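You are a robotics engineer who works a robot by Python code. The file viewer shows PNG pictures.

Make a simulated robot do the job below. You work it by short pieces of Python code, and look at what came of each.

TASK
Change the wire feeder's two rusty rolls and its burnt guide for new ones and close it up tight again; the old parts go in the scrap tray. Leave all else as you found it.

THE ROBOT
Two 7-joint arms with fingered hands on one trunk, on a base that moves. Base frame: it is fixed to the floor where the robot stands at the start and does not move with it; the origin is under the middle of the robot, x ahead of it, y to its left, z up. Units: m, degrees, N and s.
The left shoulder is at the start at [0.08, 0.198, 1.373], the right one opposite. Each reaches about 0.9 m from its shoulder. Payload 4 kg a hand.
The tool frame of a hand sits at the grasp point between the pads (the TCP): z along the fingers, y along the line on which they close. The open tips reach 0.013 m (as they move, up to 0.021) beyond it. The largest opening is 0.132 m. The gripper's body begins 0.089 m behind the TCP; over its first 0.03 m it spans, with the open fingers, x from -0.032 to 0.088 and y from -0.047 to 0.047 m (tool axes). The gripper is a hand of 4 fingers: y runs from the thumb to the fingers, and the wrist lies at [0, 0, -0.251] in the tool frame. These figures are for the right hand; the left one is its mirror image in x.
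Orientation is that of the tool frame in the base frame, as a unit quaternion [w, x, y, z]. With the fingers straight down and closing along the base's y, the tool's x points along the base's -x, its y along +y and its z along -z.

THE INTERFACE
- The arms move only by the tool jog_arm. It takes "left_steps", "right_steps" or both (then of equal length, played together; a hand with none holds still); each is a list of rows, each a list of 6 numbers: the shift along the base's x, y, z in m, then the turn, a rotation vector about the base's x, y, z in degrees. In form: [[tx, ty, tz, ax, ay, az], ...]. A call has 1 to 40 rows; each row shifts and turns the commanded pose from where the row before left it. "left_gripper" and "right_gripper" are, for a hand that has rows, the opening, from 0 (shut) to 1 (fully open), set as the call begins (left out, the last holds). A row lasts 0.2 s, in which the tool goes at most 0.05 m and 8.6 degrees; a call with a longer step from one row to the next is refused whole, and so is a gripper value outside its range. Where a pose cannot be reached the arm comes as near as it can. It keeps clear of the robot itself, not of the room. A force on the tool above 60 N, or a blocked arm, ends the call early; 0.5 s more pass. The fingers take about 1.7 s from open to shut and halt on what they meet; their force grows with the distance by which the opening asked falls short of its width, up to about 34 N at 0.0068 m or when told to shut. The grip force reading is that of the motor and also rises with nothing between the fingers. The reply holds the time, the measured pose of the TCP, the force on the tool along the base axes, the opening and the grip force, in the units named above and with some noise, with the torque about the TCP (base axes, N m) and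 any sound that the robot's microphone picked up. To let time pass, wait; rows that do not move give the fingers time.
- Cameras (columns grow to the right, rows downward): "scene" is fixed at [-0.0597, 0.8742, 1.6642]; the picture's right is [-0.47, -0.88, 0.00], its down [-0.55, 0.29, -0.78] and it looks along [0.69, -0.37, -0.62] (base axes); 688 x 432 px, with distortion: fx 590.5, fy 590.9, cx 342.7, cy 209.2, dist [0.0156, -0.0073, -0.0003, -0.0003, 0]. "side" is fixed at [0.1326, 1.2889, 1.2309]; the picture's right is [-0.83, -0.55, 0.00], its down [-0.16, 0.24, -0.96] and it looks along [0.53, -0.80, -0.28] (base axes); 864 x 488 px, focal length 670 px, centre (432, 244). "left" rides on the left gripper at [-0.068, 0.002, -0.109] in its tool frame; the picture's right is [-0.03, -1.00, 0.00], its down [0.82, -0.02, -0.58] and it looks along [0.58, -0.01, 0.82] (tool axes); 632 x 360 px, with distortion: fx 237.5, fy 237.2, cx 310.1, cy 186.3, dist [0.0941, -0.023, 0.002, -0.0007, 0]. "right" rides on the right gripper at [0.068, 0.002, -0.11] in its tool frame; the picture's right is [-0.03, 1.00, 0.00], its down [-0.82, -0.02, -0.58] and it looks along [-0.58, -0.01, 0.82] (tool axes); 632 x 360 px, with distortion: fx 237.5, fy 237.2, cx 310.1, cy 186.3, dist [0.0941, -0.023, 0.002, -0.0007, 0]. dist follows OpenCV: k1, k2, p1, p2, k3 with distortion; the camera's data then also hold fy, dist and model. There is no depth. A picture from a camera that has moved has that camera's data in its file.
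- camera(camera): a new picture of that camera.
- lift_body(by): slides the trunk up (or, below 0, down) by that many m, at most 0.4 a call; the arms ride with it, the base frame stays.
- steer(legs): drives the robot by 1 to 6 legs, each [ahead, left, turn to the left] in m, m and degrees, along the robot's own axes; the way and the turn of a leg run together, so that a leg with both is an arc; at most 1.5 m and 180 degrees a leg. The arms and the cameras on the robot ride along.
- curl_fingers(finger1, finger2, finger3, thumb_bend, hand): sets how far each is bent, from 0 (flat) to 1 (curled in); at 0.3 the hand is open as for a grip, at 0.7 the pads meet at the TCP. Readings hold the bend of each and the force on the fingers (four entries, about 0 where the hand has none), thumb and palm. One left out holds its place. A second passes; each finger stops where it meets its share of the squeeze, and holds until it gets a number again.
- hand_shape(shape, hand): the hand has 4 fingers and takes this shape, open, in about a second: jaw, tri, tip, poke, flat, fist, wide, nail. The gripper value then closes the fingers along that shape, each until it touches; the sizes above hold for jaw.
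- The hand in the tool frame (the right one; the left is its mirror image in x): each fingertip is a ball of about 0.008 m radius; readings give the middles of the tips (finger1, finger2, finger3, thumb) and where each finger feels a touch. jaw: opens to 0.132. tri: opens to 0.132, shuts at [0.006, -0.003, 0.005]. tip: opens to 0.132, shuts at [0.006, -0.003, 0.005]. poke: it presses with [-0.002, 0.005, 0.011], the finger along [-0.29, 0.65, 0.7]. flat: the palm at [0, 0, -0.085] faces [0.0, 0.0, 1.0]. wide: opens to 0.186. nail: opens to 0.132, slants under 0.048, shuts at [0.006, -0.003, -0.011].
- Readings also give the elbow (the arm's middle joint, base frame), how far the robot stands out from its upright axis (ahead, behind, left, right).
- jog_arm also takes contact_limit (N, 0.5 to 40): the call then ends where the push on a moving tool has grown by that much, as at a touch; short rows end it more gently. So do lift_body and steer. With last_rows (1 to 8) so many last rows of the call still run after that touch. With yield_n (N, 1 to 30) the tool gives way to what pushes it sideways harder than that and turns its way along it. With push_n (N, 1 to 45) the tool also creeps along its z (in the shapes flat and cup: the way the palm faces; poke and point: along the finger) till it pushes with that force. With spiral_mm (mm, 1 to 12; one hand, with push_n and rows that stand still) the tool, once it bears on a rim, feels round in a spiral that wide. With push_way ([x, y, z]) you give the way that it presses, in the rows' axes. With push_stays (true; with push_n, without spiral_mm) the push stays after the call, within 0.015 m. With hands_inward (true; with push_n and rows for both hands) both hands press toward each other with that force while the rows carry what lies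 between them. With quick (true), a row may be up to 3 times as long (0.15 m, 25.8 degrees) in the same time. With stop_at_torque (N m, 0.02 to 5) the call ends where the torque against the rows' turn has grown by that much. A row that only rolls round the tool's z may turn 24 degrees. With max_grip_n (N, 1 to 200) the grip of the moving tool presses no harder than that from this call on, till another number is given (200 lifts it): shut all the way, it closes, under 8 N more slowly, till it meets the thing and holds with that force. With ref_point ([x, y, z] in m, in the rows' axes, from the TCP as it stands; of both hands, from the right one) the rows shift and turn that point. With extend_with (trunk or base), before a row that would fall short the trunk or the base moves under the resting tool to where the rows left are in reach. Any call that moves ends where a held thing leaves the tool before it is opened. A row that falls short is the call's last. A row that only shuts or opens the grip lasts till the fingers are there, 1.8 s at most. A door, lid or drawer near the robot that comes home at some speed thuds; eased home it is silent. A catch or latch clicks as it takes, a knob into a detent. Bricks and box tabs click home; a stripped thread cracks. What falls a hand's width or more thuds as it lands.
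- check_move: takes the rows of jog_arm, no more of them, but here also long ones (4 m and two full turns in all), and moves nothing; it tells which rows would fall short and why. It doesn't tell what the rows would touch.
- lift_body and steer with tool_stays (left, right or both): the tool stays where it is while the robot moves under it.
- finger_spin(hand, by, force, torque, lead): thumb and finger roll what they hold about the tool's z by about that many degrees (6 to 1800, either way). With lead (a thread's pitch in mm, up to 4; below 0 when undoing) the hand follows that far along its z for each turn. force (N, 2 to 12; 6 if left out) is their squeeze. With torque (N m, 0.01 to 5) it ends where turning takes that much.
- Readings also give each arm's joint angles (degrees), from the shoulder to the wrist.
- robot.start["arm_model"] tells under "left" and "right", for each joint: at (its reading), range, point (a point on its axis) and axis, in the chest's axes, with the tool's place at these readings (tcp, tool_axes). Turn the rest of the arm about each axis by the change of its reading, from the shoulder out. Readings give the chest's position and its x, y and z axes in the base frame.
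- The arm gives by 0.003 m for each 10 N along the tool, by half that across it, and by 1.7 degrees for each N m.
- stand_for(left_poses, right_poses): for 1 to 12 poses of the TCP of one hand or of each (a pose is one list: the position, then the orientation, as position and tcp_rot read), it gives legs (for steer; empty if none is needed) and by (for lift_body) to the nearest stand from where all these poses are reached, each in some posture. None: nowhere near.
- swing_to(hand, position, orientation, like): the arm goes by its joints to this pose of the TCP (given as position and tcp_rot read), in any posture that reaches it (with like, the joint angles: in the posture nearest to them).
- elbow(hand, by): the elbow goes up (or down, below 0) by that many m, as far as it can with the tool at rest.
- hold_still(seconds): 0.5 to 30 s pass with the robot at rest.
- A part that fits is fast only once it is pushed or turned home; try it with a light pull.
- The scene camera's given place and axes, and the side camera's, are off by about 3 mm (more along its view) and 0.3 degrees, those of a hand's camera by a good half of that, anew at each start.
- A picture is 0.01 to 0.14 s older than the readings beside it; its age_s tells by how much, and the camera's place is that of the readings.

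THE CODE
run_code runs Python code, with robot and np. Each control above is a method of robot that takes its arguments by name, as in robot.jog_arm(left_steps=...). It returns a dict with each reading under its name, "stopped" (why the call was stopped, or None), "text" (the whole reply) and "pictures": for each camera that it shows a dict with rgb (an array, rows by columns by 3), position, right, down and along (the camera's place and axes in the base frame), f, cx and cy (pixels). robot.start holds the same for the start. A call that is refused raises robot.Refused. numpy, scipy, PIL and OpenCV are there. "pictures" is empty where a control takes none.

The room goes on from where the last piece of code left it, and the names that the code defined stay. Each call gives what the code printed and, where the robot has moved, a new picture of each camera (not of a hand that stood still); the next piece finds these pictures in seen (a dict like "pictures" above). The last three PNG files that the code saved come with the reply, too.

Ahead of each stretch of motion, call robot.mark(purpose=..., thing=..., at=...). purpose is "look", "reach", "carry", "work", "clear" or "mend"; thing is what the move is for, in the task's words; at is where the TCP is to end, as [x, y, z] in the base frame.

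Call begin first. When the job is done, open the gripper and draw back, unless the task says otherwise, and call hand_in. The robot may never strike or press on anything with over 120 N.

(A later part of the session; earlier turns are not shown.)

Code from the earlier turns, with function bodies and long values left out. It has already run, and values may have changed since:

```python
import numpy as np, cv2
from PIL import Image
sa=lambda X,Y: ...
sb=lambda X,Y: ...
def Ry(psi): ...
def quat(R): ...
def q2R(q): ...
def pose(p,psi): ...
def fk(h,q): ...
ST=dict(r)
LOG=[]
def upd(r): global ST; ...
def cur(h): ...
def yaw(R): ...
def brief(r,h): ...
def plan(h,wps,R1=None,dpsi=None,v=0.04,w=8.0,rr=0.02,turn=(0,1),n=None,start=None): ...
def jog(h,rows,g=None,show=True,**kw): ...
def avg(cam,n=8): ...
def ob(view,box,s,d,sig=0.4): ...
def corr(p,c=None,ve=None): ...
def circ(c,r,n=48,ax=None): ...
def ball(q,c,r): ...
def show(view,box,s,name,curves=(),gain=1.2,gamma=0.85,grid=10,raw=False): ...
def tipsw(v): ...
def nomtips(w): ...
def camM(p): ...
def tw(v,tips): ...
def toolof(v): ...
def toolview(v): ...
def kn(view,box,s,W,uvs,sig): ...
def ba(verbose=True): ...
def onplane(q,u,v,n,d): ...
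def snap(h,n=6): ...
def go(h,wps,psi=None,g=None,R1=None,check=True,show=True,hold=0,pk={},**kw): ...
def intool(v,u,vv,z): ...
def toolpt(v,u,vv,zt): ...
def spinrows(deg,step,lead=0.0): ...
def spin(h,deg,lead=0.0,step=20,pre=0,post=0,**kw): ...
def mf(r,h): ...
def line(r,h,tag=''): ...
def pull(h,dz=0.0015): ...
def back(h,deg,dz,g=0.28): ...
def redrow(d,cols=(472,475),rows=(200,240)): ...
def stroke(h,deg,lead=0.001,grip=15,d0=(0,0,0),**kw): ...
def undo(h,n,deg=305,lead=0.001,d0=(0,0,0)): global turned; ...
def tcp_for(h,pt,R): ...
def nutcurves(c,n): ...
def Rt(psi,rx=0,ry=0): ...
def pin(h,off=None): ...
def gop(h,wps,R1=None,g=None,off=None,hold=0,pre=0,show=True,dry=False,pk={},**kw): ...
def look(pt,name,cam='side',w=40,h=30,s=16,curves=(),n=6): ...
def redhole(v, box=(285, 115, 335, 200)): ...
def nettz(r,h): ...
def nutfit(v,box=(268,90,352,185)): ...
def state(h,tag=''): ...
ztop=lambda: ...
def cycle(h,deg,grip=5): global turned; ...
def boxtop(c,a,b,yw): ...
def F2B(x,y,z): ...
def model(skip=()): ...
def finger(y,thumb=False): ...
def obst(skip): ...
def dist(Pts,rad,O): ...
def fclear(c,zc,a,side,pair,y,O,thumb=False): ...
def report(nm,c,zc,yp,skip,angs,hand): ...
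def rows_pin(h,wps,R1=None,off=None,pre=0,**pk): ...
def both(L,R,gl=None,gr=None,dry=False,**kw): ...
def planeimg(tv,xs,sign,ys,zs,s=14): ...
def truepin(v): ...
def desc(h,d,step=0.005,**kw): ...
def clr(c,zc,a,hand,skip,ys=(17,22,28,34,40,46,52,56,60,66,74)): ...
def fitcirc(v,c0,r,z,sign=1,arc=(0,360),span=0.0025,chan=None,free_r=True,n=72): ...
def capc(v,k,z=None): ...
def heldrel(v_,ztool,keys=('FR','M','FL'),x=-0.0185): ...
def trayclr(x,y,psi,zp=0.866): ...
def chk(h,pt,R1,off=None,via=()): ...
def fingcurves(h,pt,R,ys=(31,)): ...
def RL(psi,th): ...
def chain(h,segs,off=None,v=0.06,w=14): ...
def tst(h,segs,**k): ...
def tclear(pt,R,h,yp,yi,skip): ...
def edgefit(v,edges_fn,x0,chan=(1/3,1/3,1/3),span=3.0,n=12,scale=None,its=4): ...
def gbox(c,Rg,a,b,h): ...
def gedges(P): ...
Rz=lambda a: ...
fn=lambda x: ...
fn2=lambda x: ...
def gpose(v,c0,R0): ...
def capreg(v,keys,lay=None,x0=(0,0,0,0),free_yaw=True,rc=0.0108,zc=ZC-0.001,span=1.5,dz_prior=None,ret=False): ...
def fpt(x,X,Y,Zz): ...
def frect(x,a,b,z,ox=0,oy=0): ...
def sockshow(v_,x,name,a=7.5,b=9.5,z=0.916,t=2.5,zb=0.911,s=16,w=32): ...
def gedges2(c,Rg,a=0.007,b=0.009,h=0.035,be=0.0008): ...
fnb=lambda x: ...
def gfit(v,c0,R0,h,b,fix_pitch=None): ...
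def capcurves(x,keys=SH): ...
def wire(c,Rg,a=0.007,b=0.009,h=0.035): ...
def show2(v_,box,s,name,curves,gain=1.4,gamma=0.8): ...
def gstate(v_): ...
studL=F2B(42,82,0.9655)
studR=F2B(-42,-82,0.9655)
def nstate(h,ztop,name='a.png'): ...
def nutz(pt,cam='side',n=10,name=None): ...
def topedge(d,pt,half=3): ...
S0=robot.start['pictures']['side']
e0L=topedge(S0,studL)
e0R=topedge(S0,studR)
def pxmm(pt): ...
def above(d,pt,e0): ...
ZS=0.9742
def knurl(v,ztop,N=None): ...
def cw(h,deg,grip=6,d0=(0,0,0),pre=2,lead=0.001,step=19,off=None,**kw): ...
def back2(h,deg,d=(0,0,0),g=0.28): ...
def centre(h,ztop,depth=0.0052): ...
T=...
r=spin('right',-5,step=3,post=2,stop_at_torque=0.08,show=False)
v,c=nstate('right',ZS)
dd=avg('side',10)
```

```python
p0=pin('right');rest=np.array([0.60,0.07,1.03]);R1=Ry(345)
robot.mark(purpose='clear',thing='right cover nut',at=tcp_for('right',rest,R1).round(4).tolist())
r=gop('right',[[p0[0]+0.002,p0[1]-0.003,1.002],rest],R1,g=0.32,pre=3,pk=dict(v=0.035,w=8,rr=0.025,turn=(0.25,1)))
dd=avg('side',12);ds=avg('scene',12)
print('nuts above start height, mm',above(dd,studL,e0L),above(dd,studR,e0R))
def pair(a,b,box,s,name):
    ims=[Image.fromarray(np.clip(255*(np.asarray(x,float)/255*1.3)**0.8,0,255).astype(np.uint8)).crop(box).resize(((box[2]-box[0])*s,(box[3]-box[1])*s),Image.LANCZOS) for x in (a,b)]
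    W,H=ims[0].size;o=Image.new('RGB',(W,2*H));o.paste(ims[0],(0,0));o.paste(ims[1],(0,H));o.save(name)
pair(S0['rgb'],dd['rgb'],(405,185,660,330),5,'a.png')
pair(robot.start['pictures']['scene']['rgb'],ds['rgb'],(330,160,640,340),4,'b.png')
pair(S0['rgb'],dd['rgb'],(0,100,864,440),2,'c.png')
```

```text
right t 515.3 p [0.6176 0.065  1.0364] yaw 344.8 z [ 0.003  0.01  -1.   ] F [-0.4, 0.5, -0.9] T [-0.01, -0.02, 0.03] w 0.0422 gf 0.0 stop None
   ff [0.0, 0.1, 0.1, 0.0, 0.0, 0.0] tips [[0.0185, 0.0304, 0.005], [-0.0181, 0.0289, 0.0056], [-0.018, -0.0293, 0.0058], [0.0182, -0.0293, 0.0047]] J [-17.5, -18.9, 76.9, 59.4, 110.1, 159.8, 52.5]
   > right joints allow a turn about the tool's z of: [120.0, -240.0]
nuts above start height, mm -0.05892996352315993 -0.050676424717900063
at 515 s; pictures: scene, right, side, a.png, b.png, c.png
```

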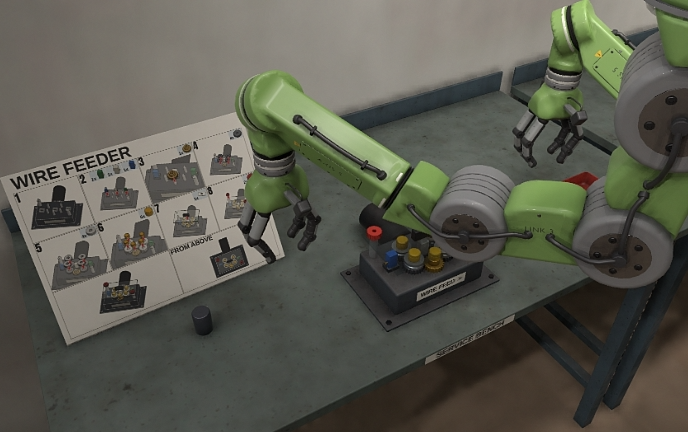

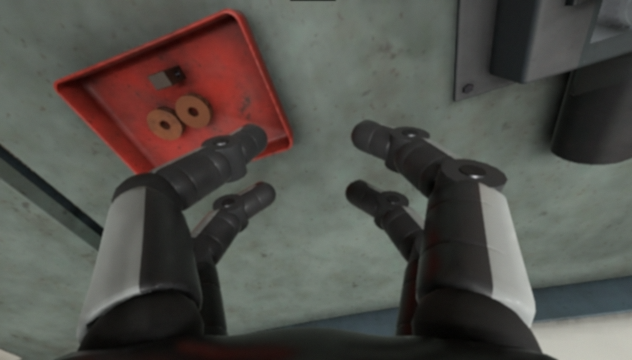

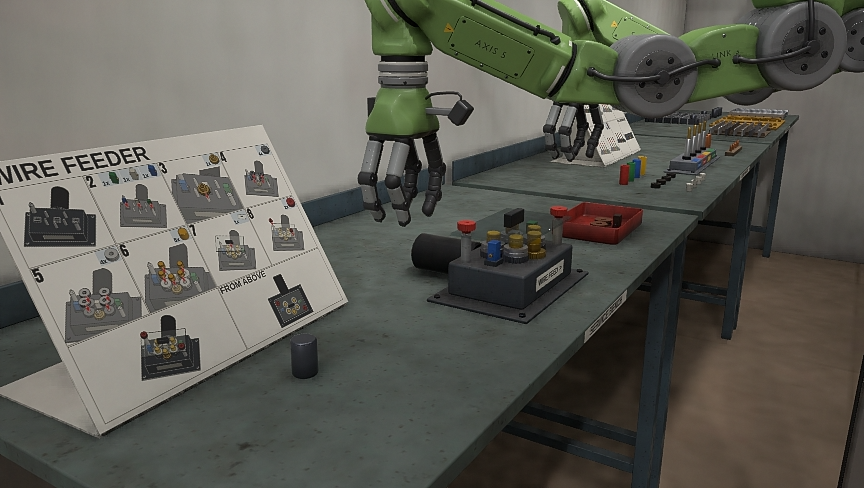

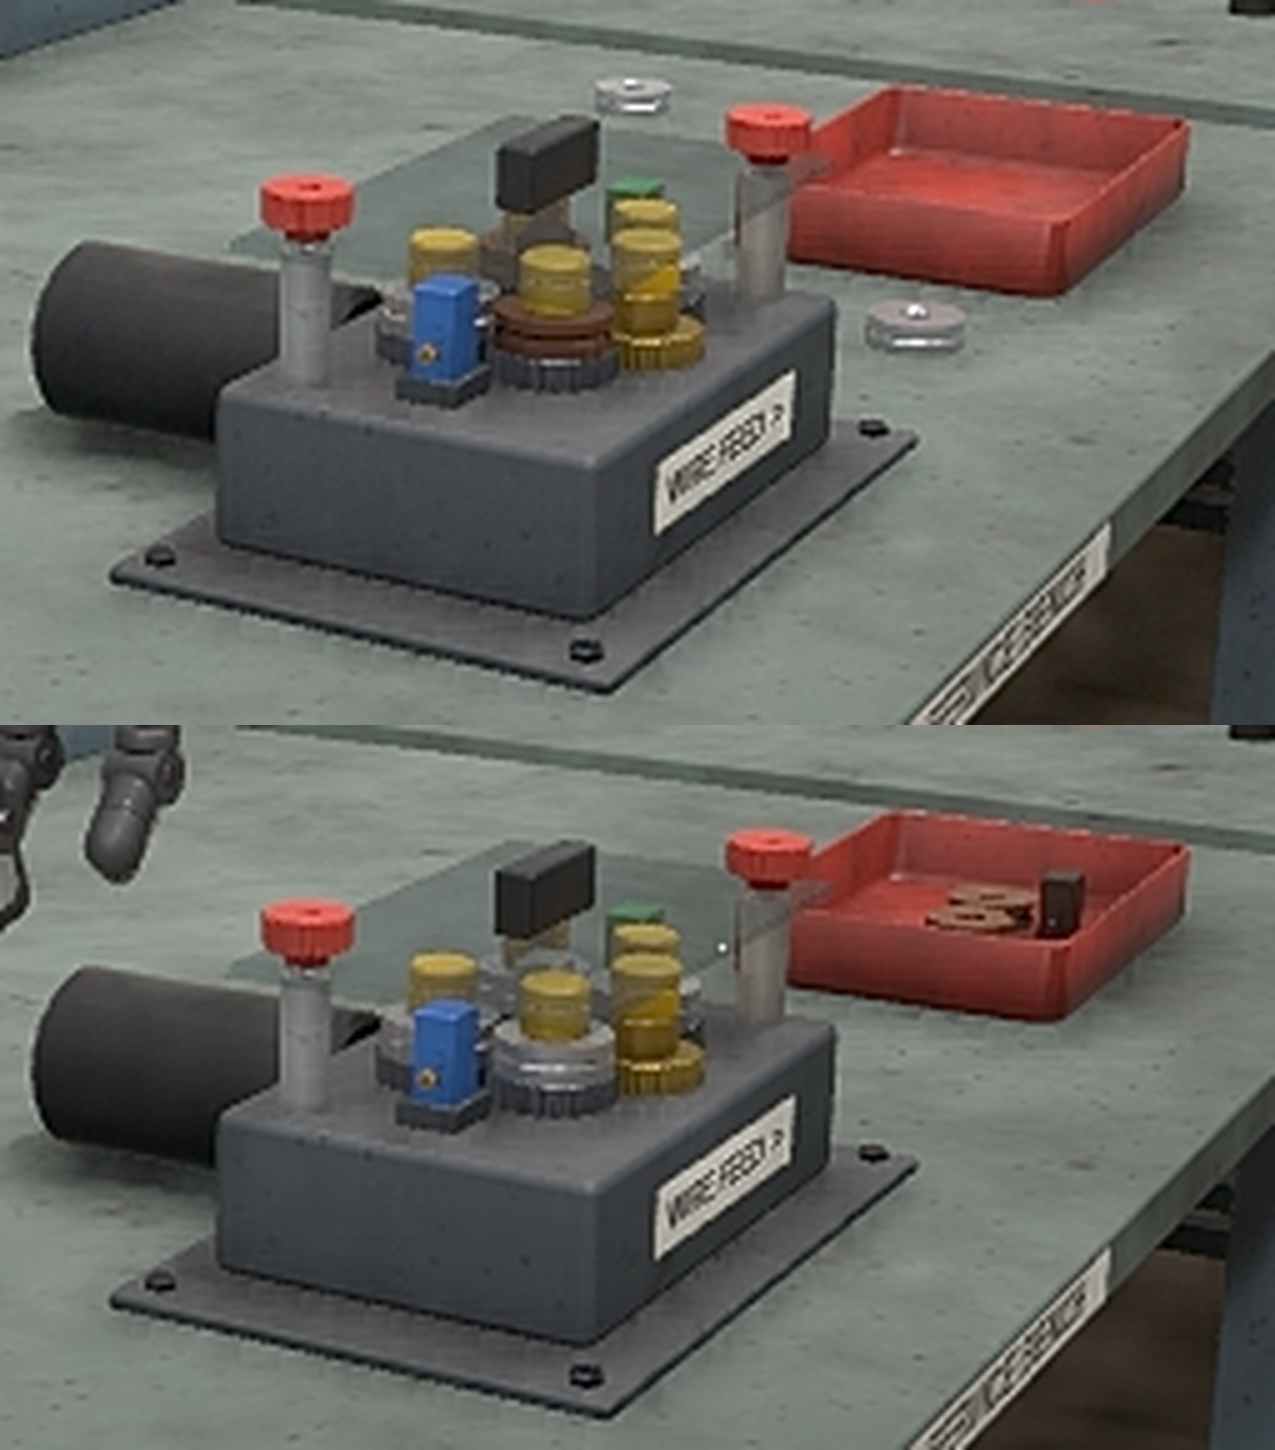

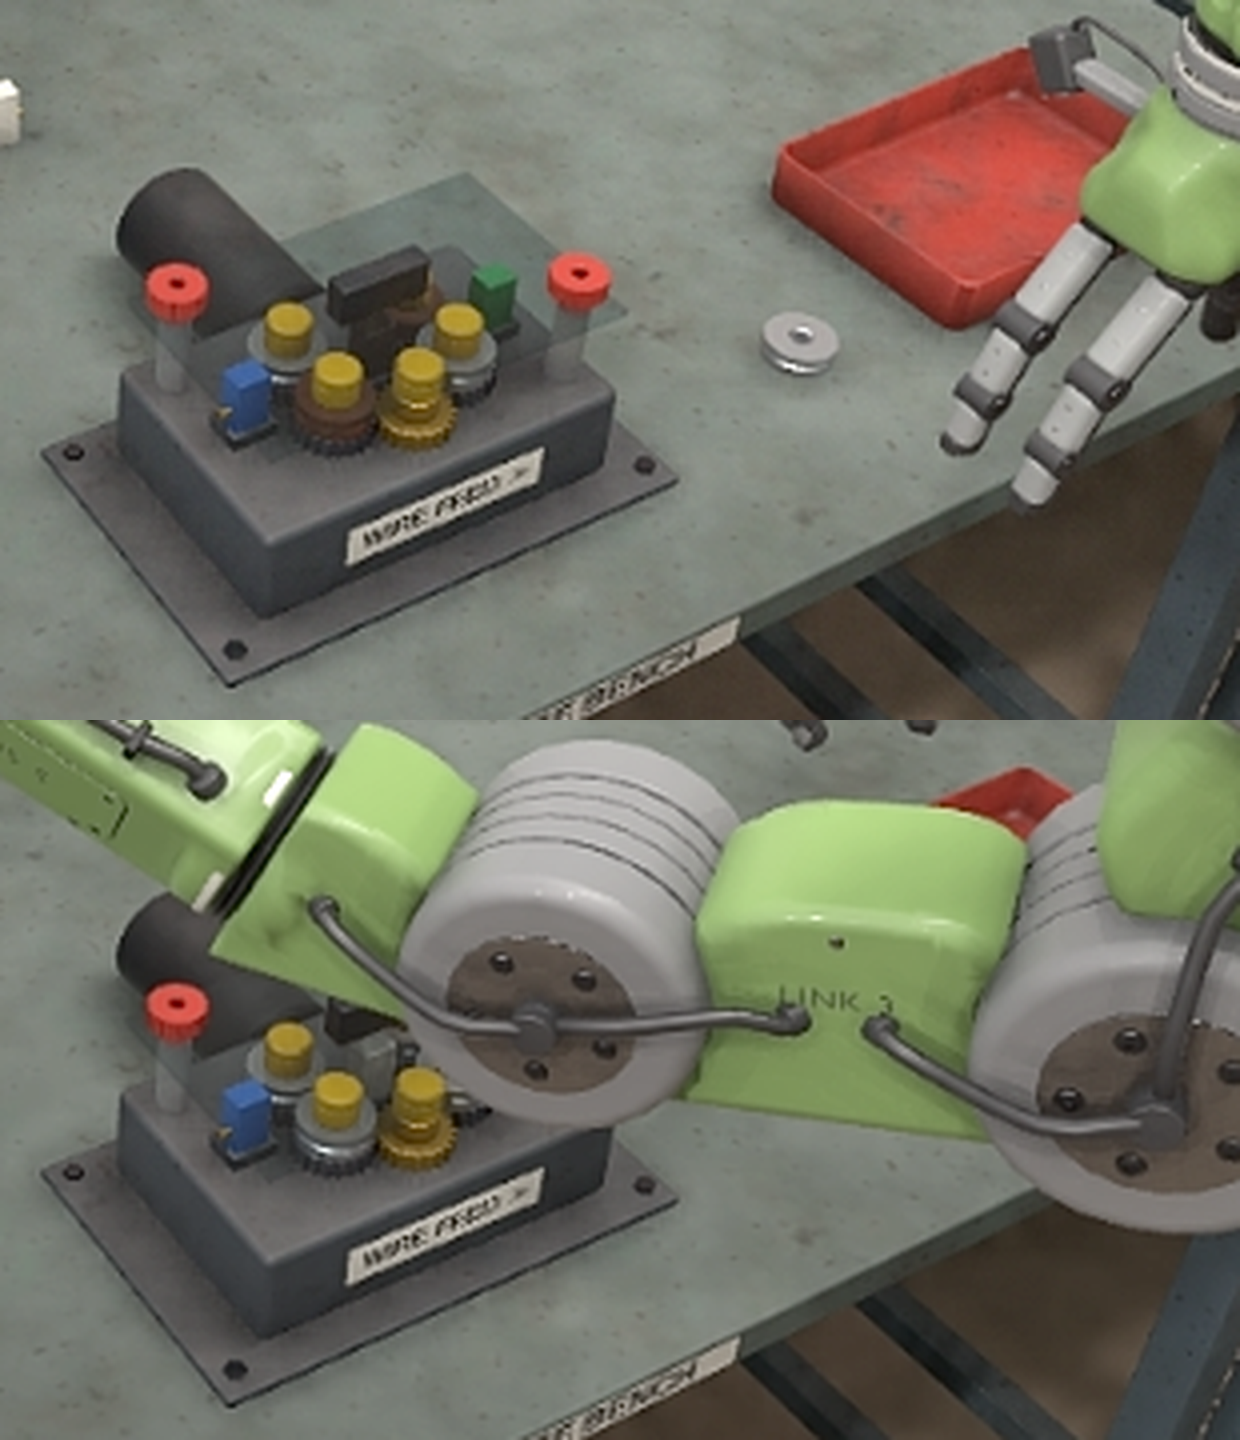

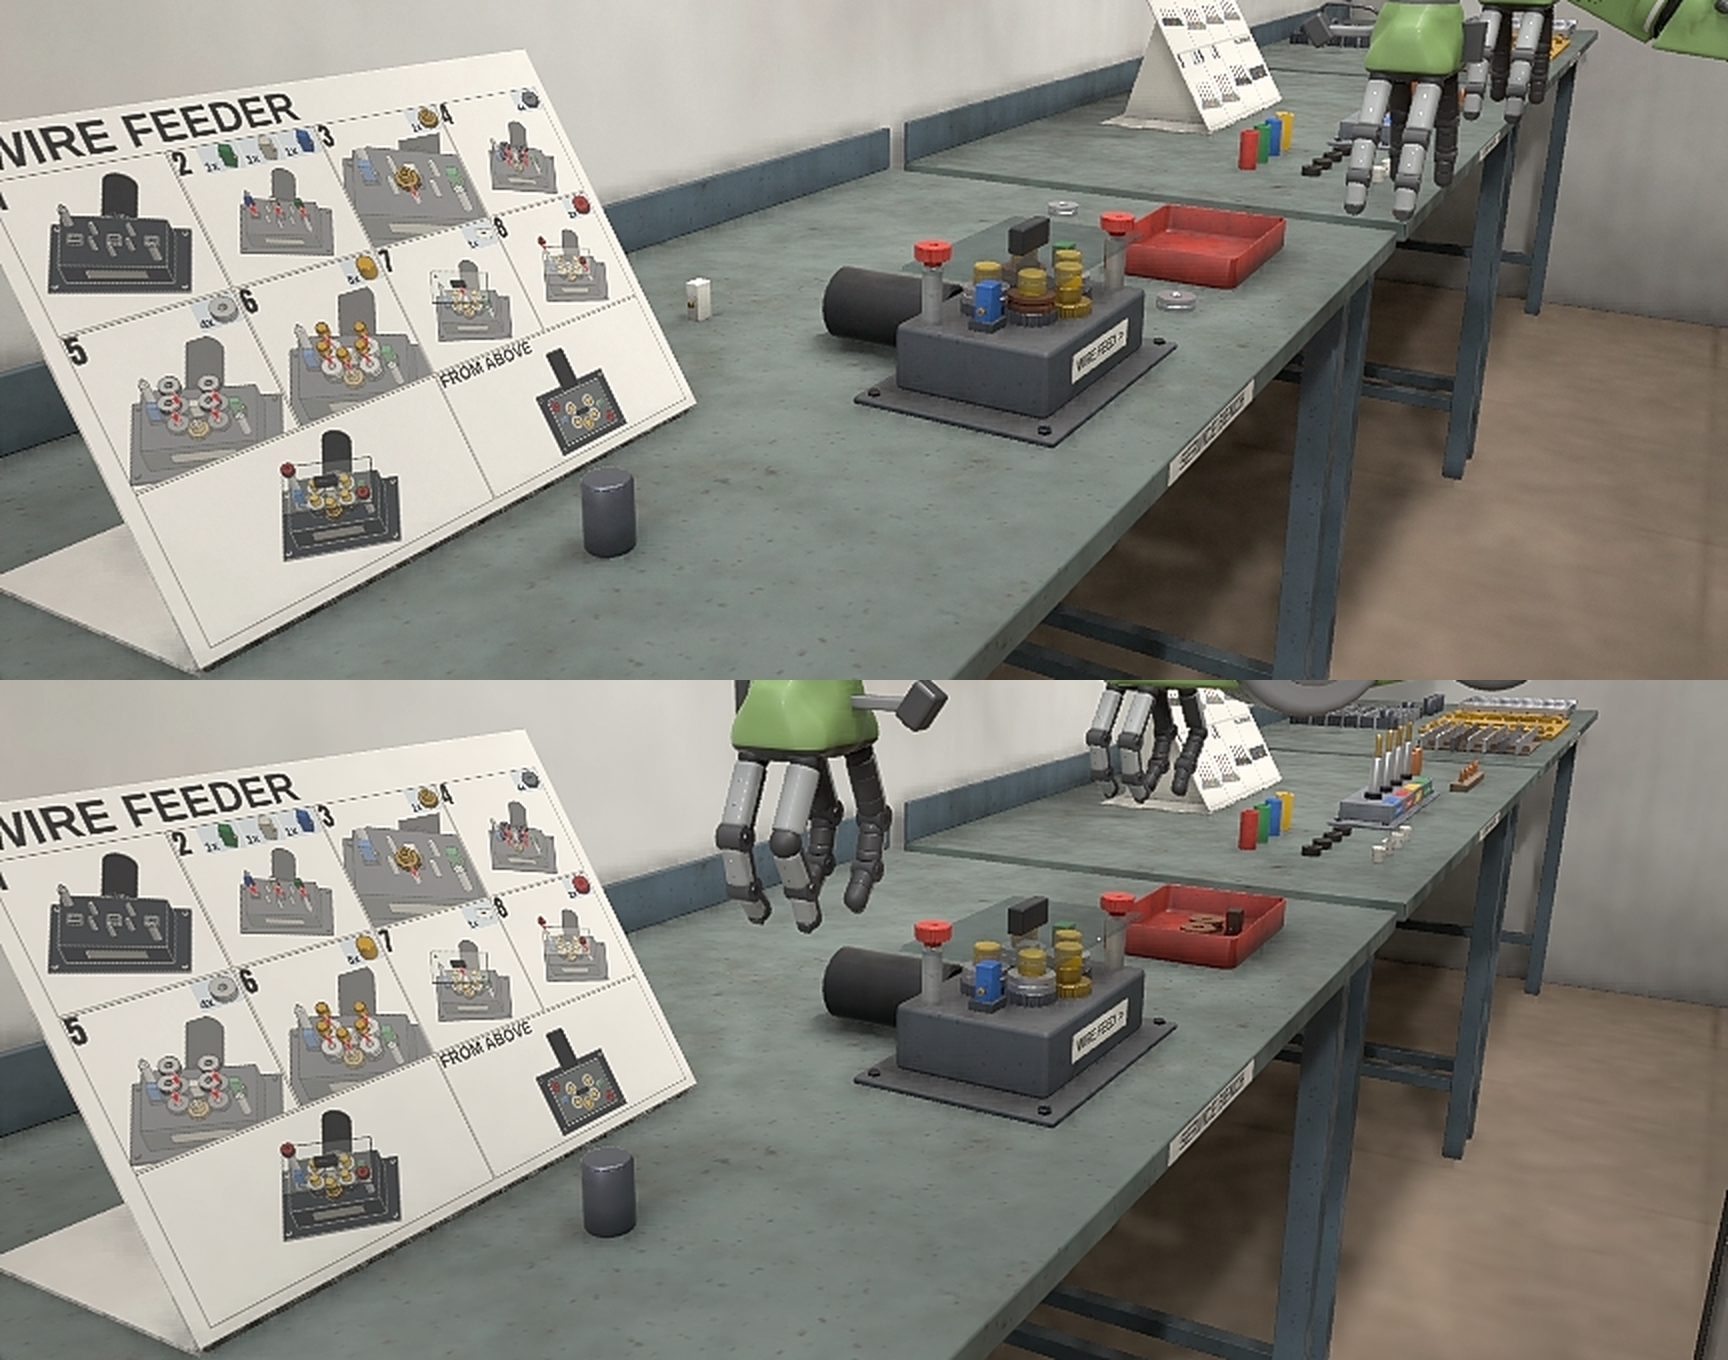

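```python
for r in LOG:
    s=[l for l in r['text'].split('\n') if 'heard' in l]
    if s or (r['stopped'] and 'as was asked' not in r['stopped'] and 'amount asked' not in r['stopped']): print(r['time'],s,(r['stopped'] or '')[:120])
print('largest logged force',max(max(np.linalg.norm(r['left_ft_force']),np.linalg.norm(r['right_ft_force'])) for r in LOG))
print(ST['left_position'],ST['left_grip_width'],ST['right_position'],ST['right_grip_width'])
```

```text
89.3 ['heard: thud'] stopped in row 9 (left hand): the held thing left the tool; the commanded pose is now the measured one
228.3 ['heard: pop'] 
278.6 ['heard: snap'] stopped in row 9 (left hand): the force on the tool changed by as much as was asked; the commanded pose now lies on the 
284.8 ['heard: pop'] 
327.1 ['heard: snap'] 
largest logged force 11.110805551354051
[0.6164, 0.6214, 1.035] 0.0388 [0.6176, 0.065, 1.0364] 0.0422
at 515 s; pictures: none, as the robot has not moved
```

Request:
hand_in()

```text
Handed in.
```

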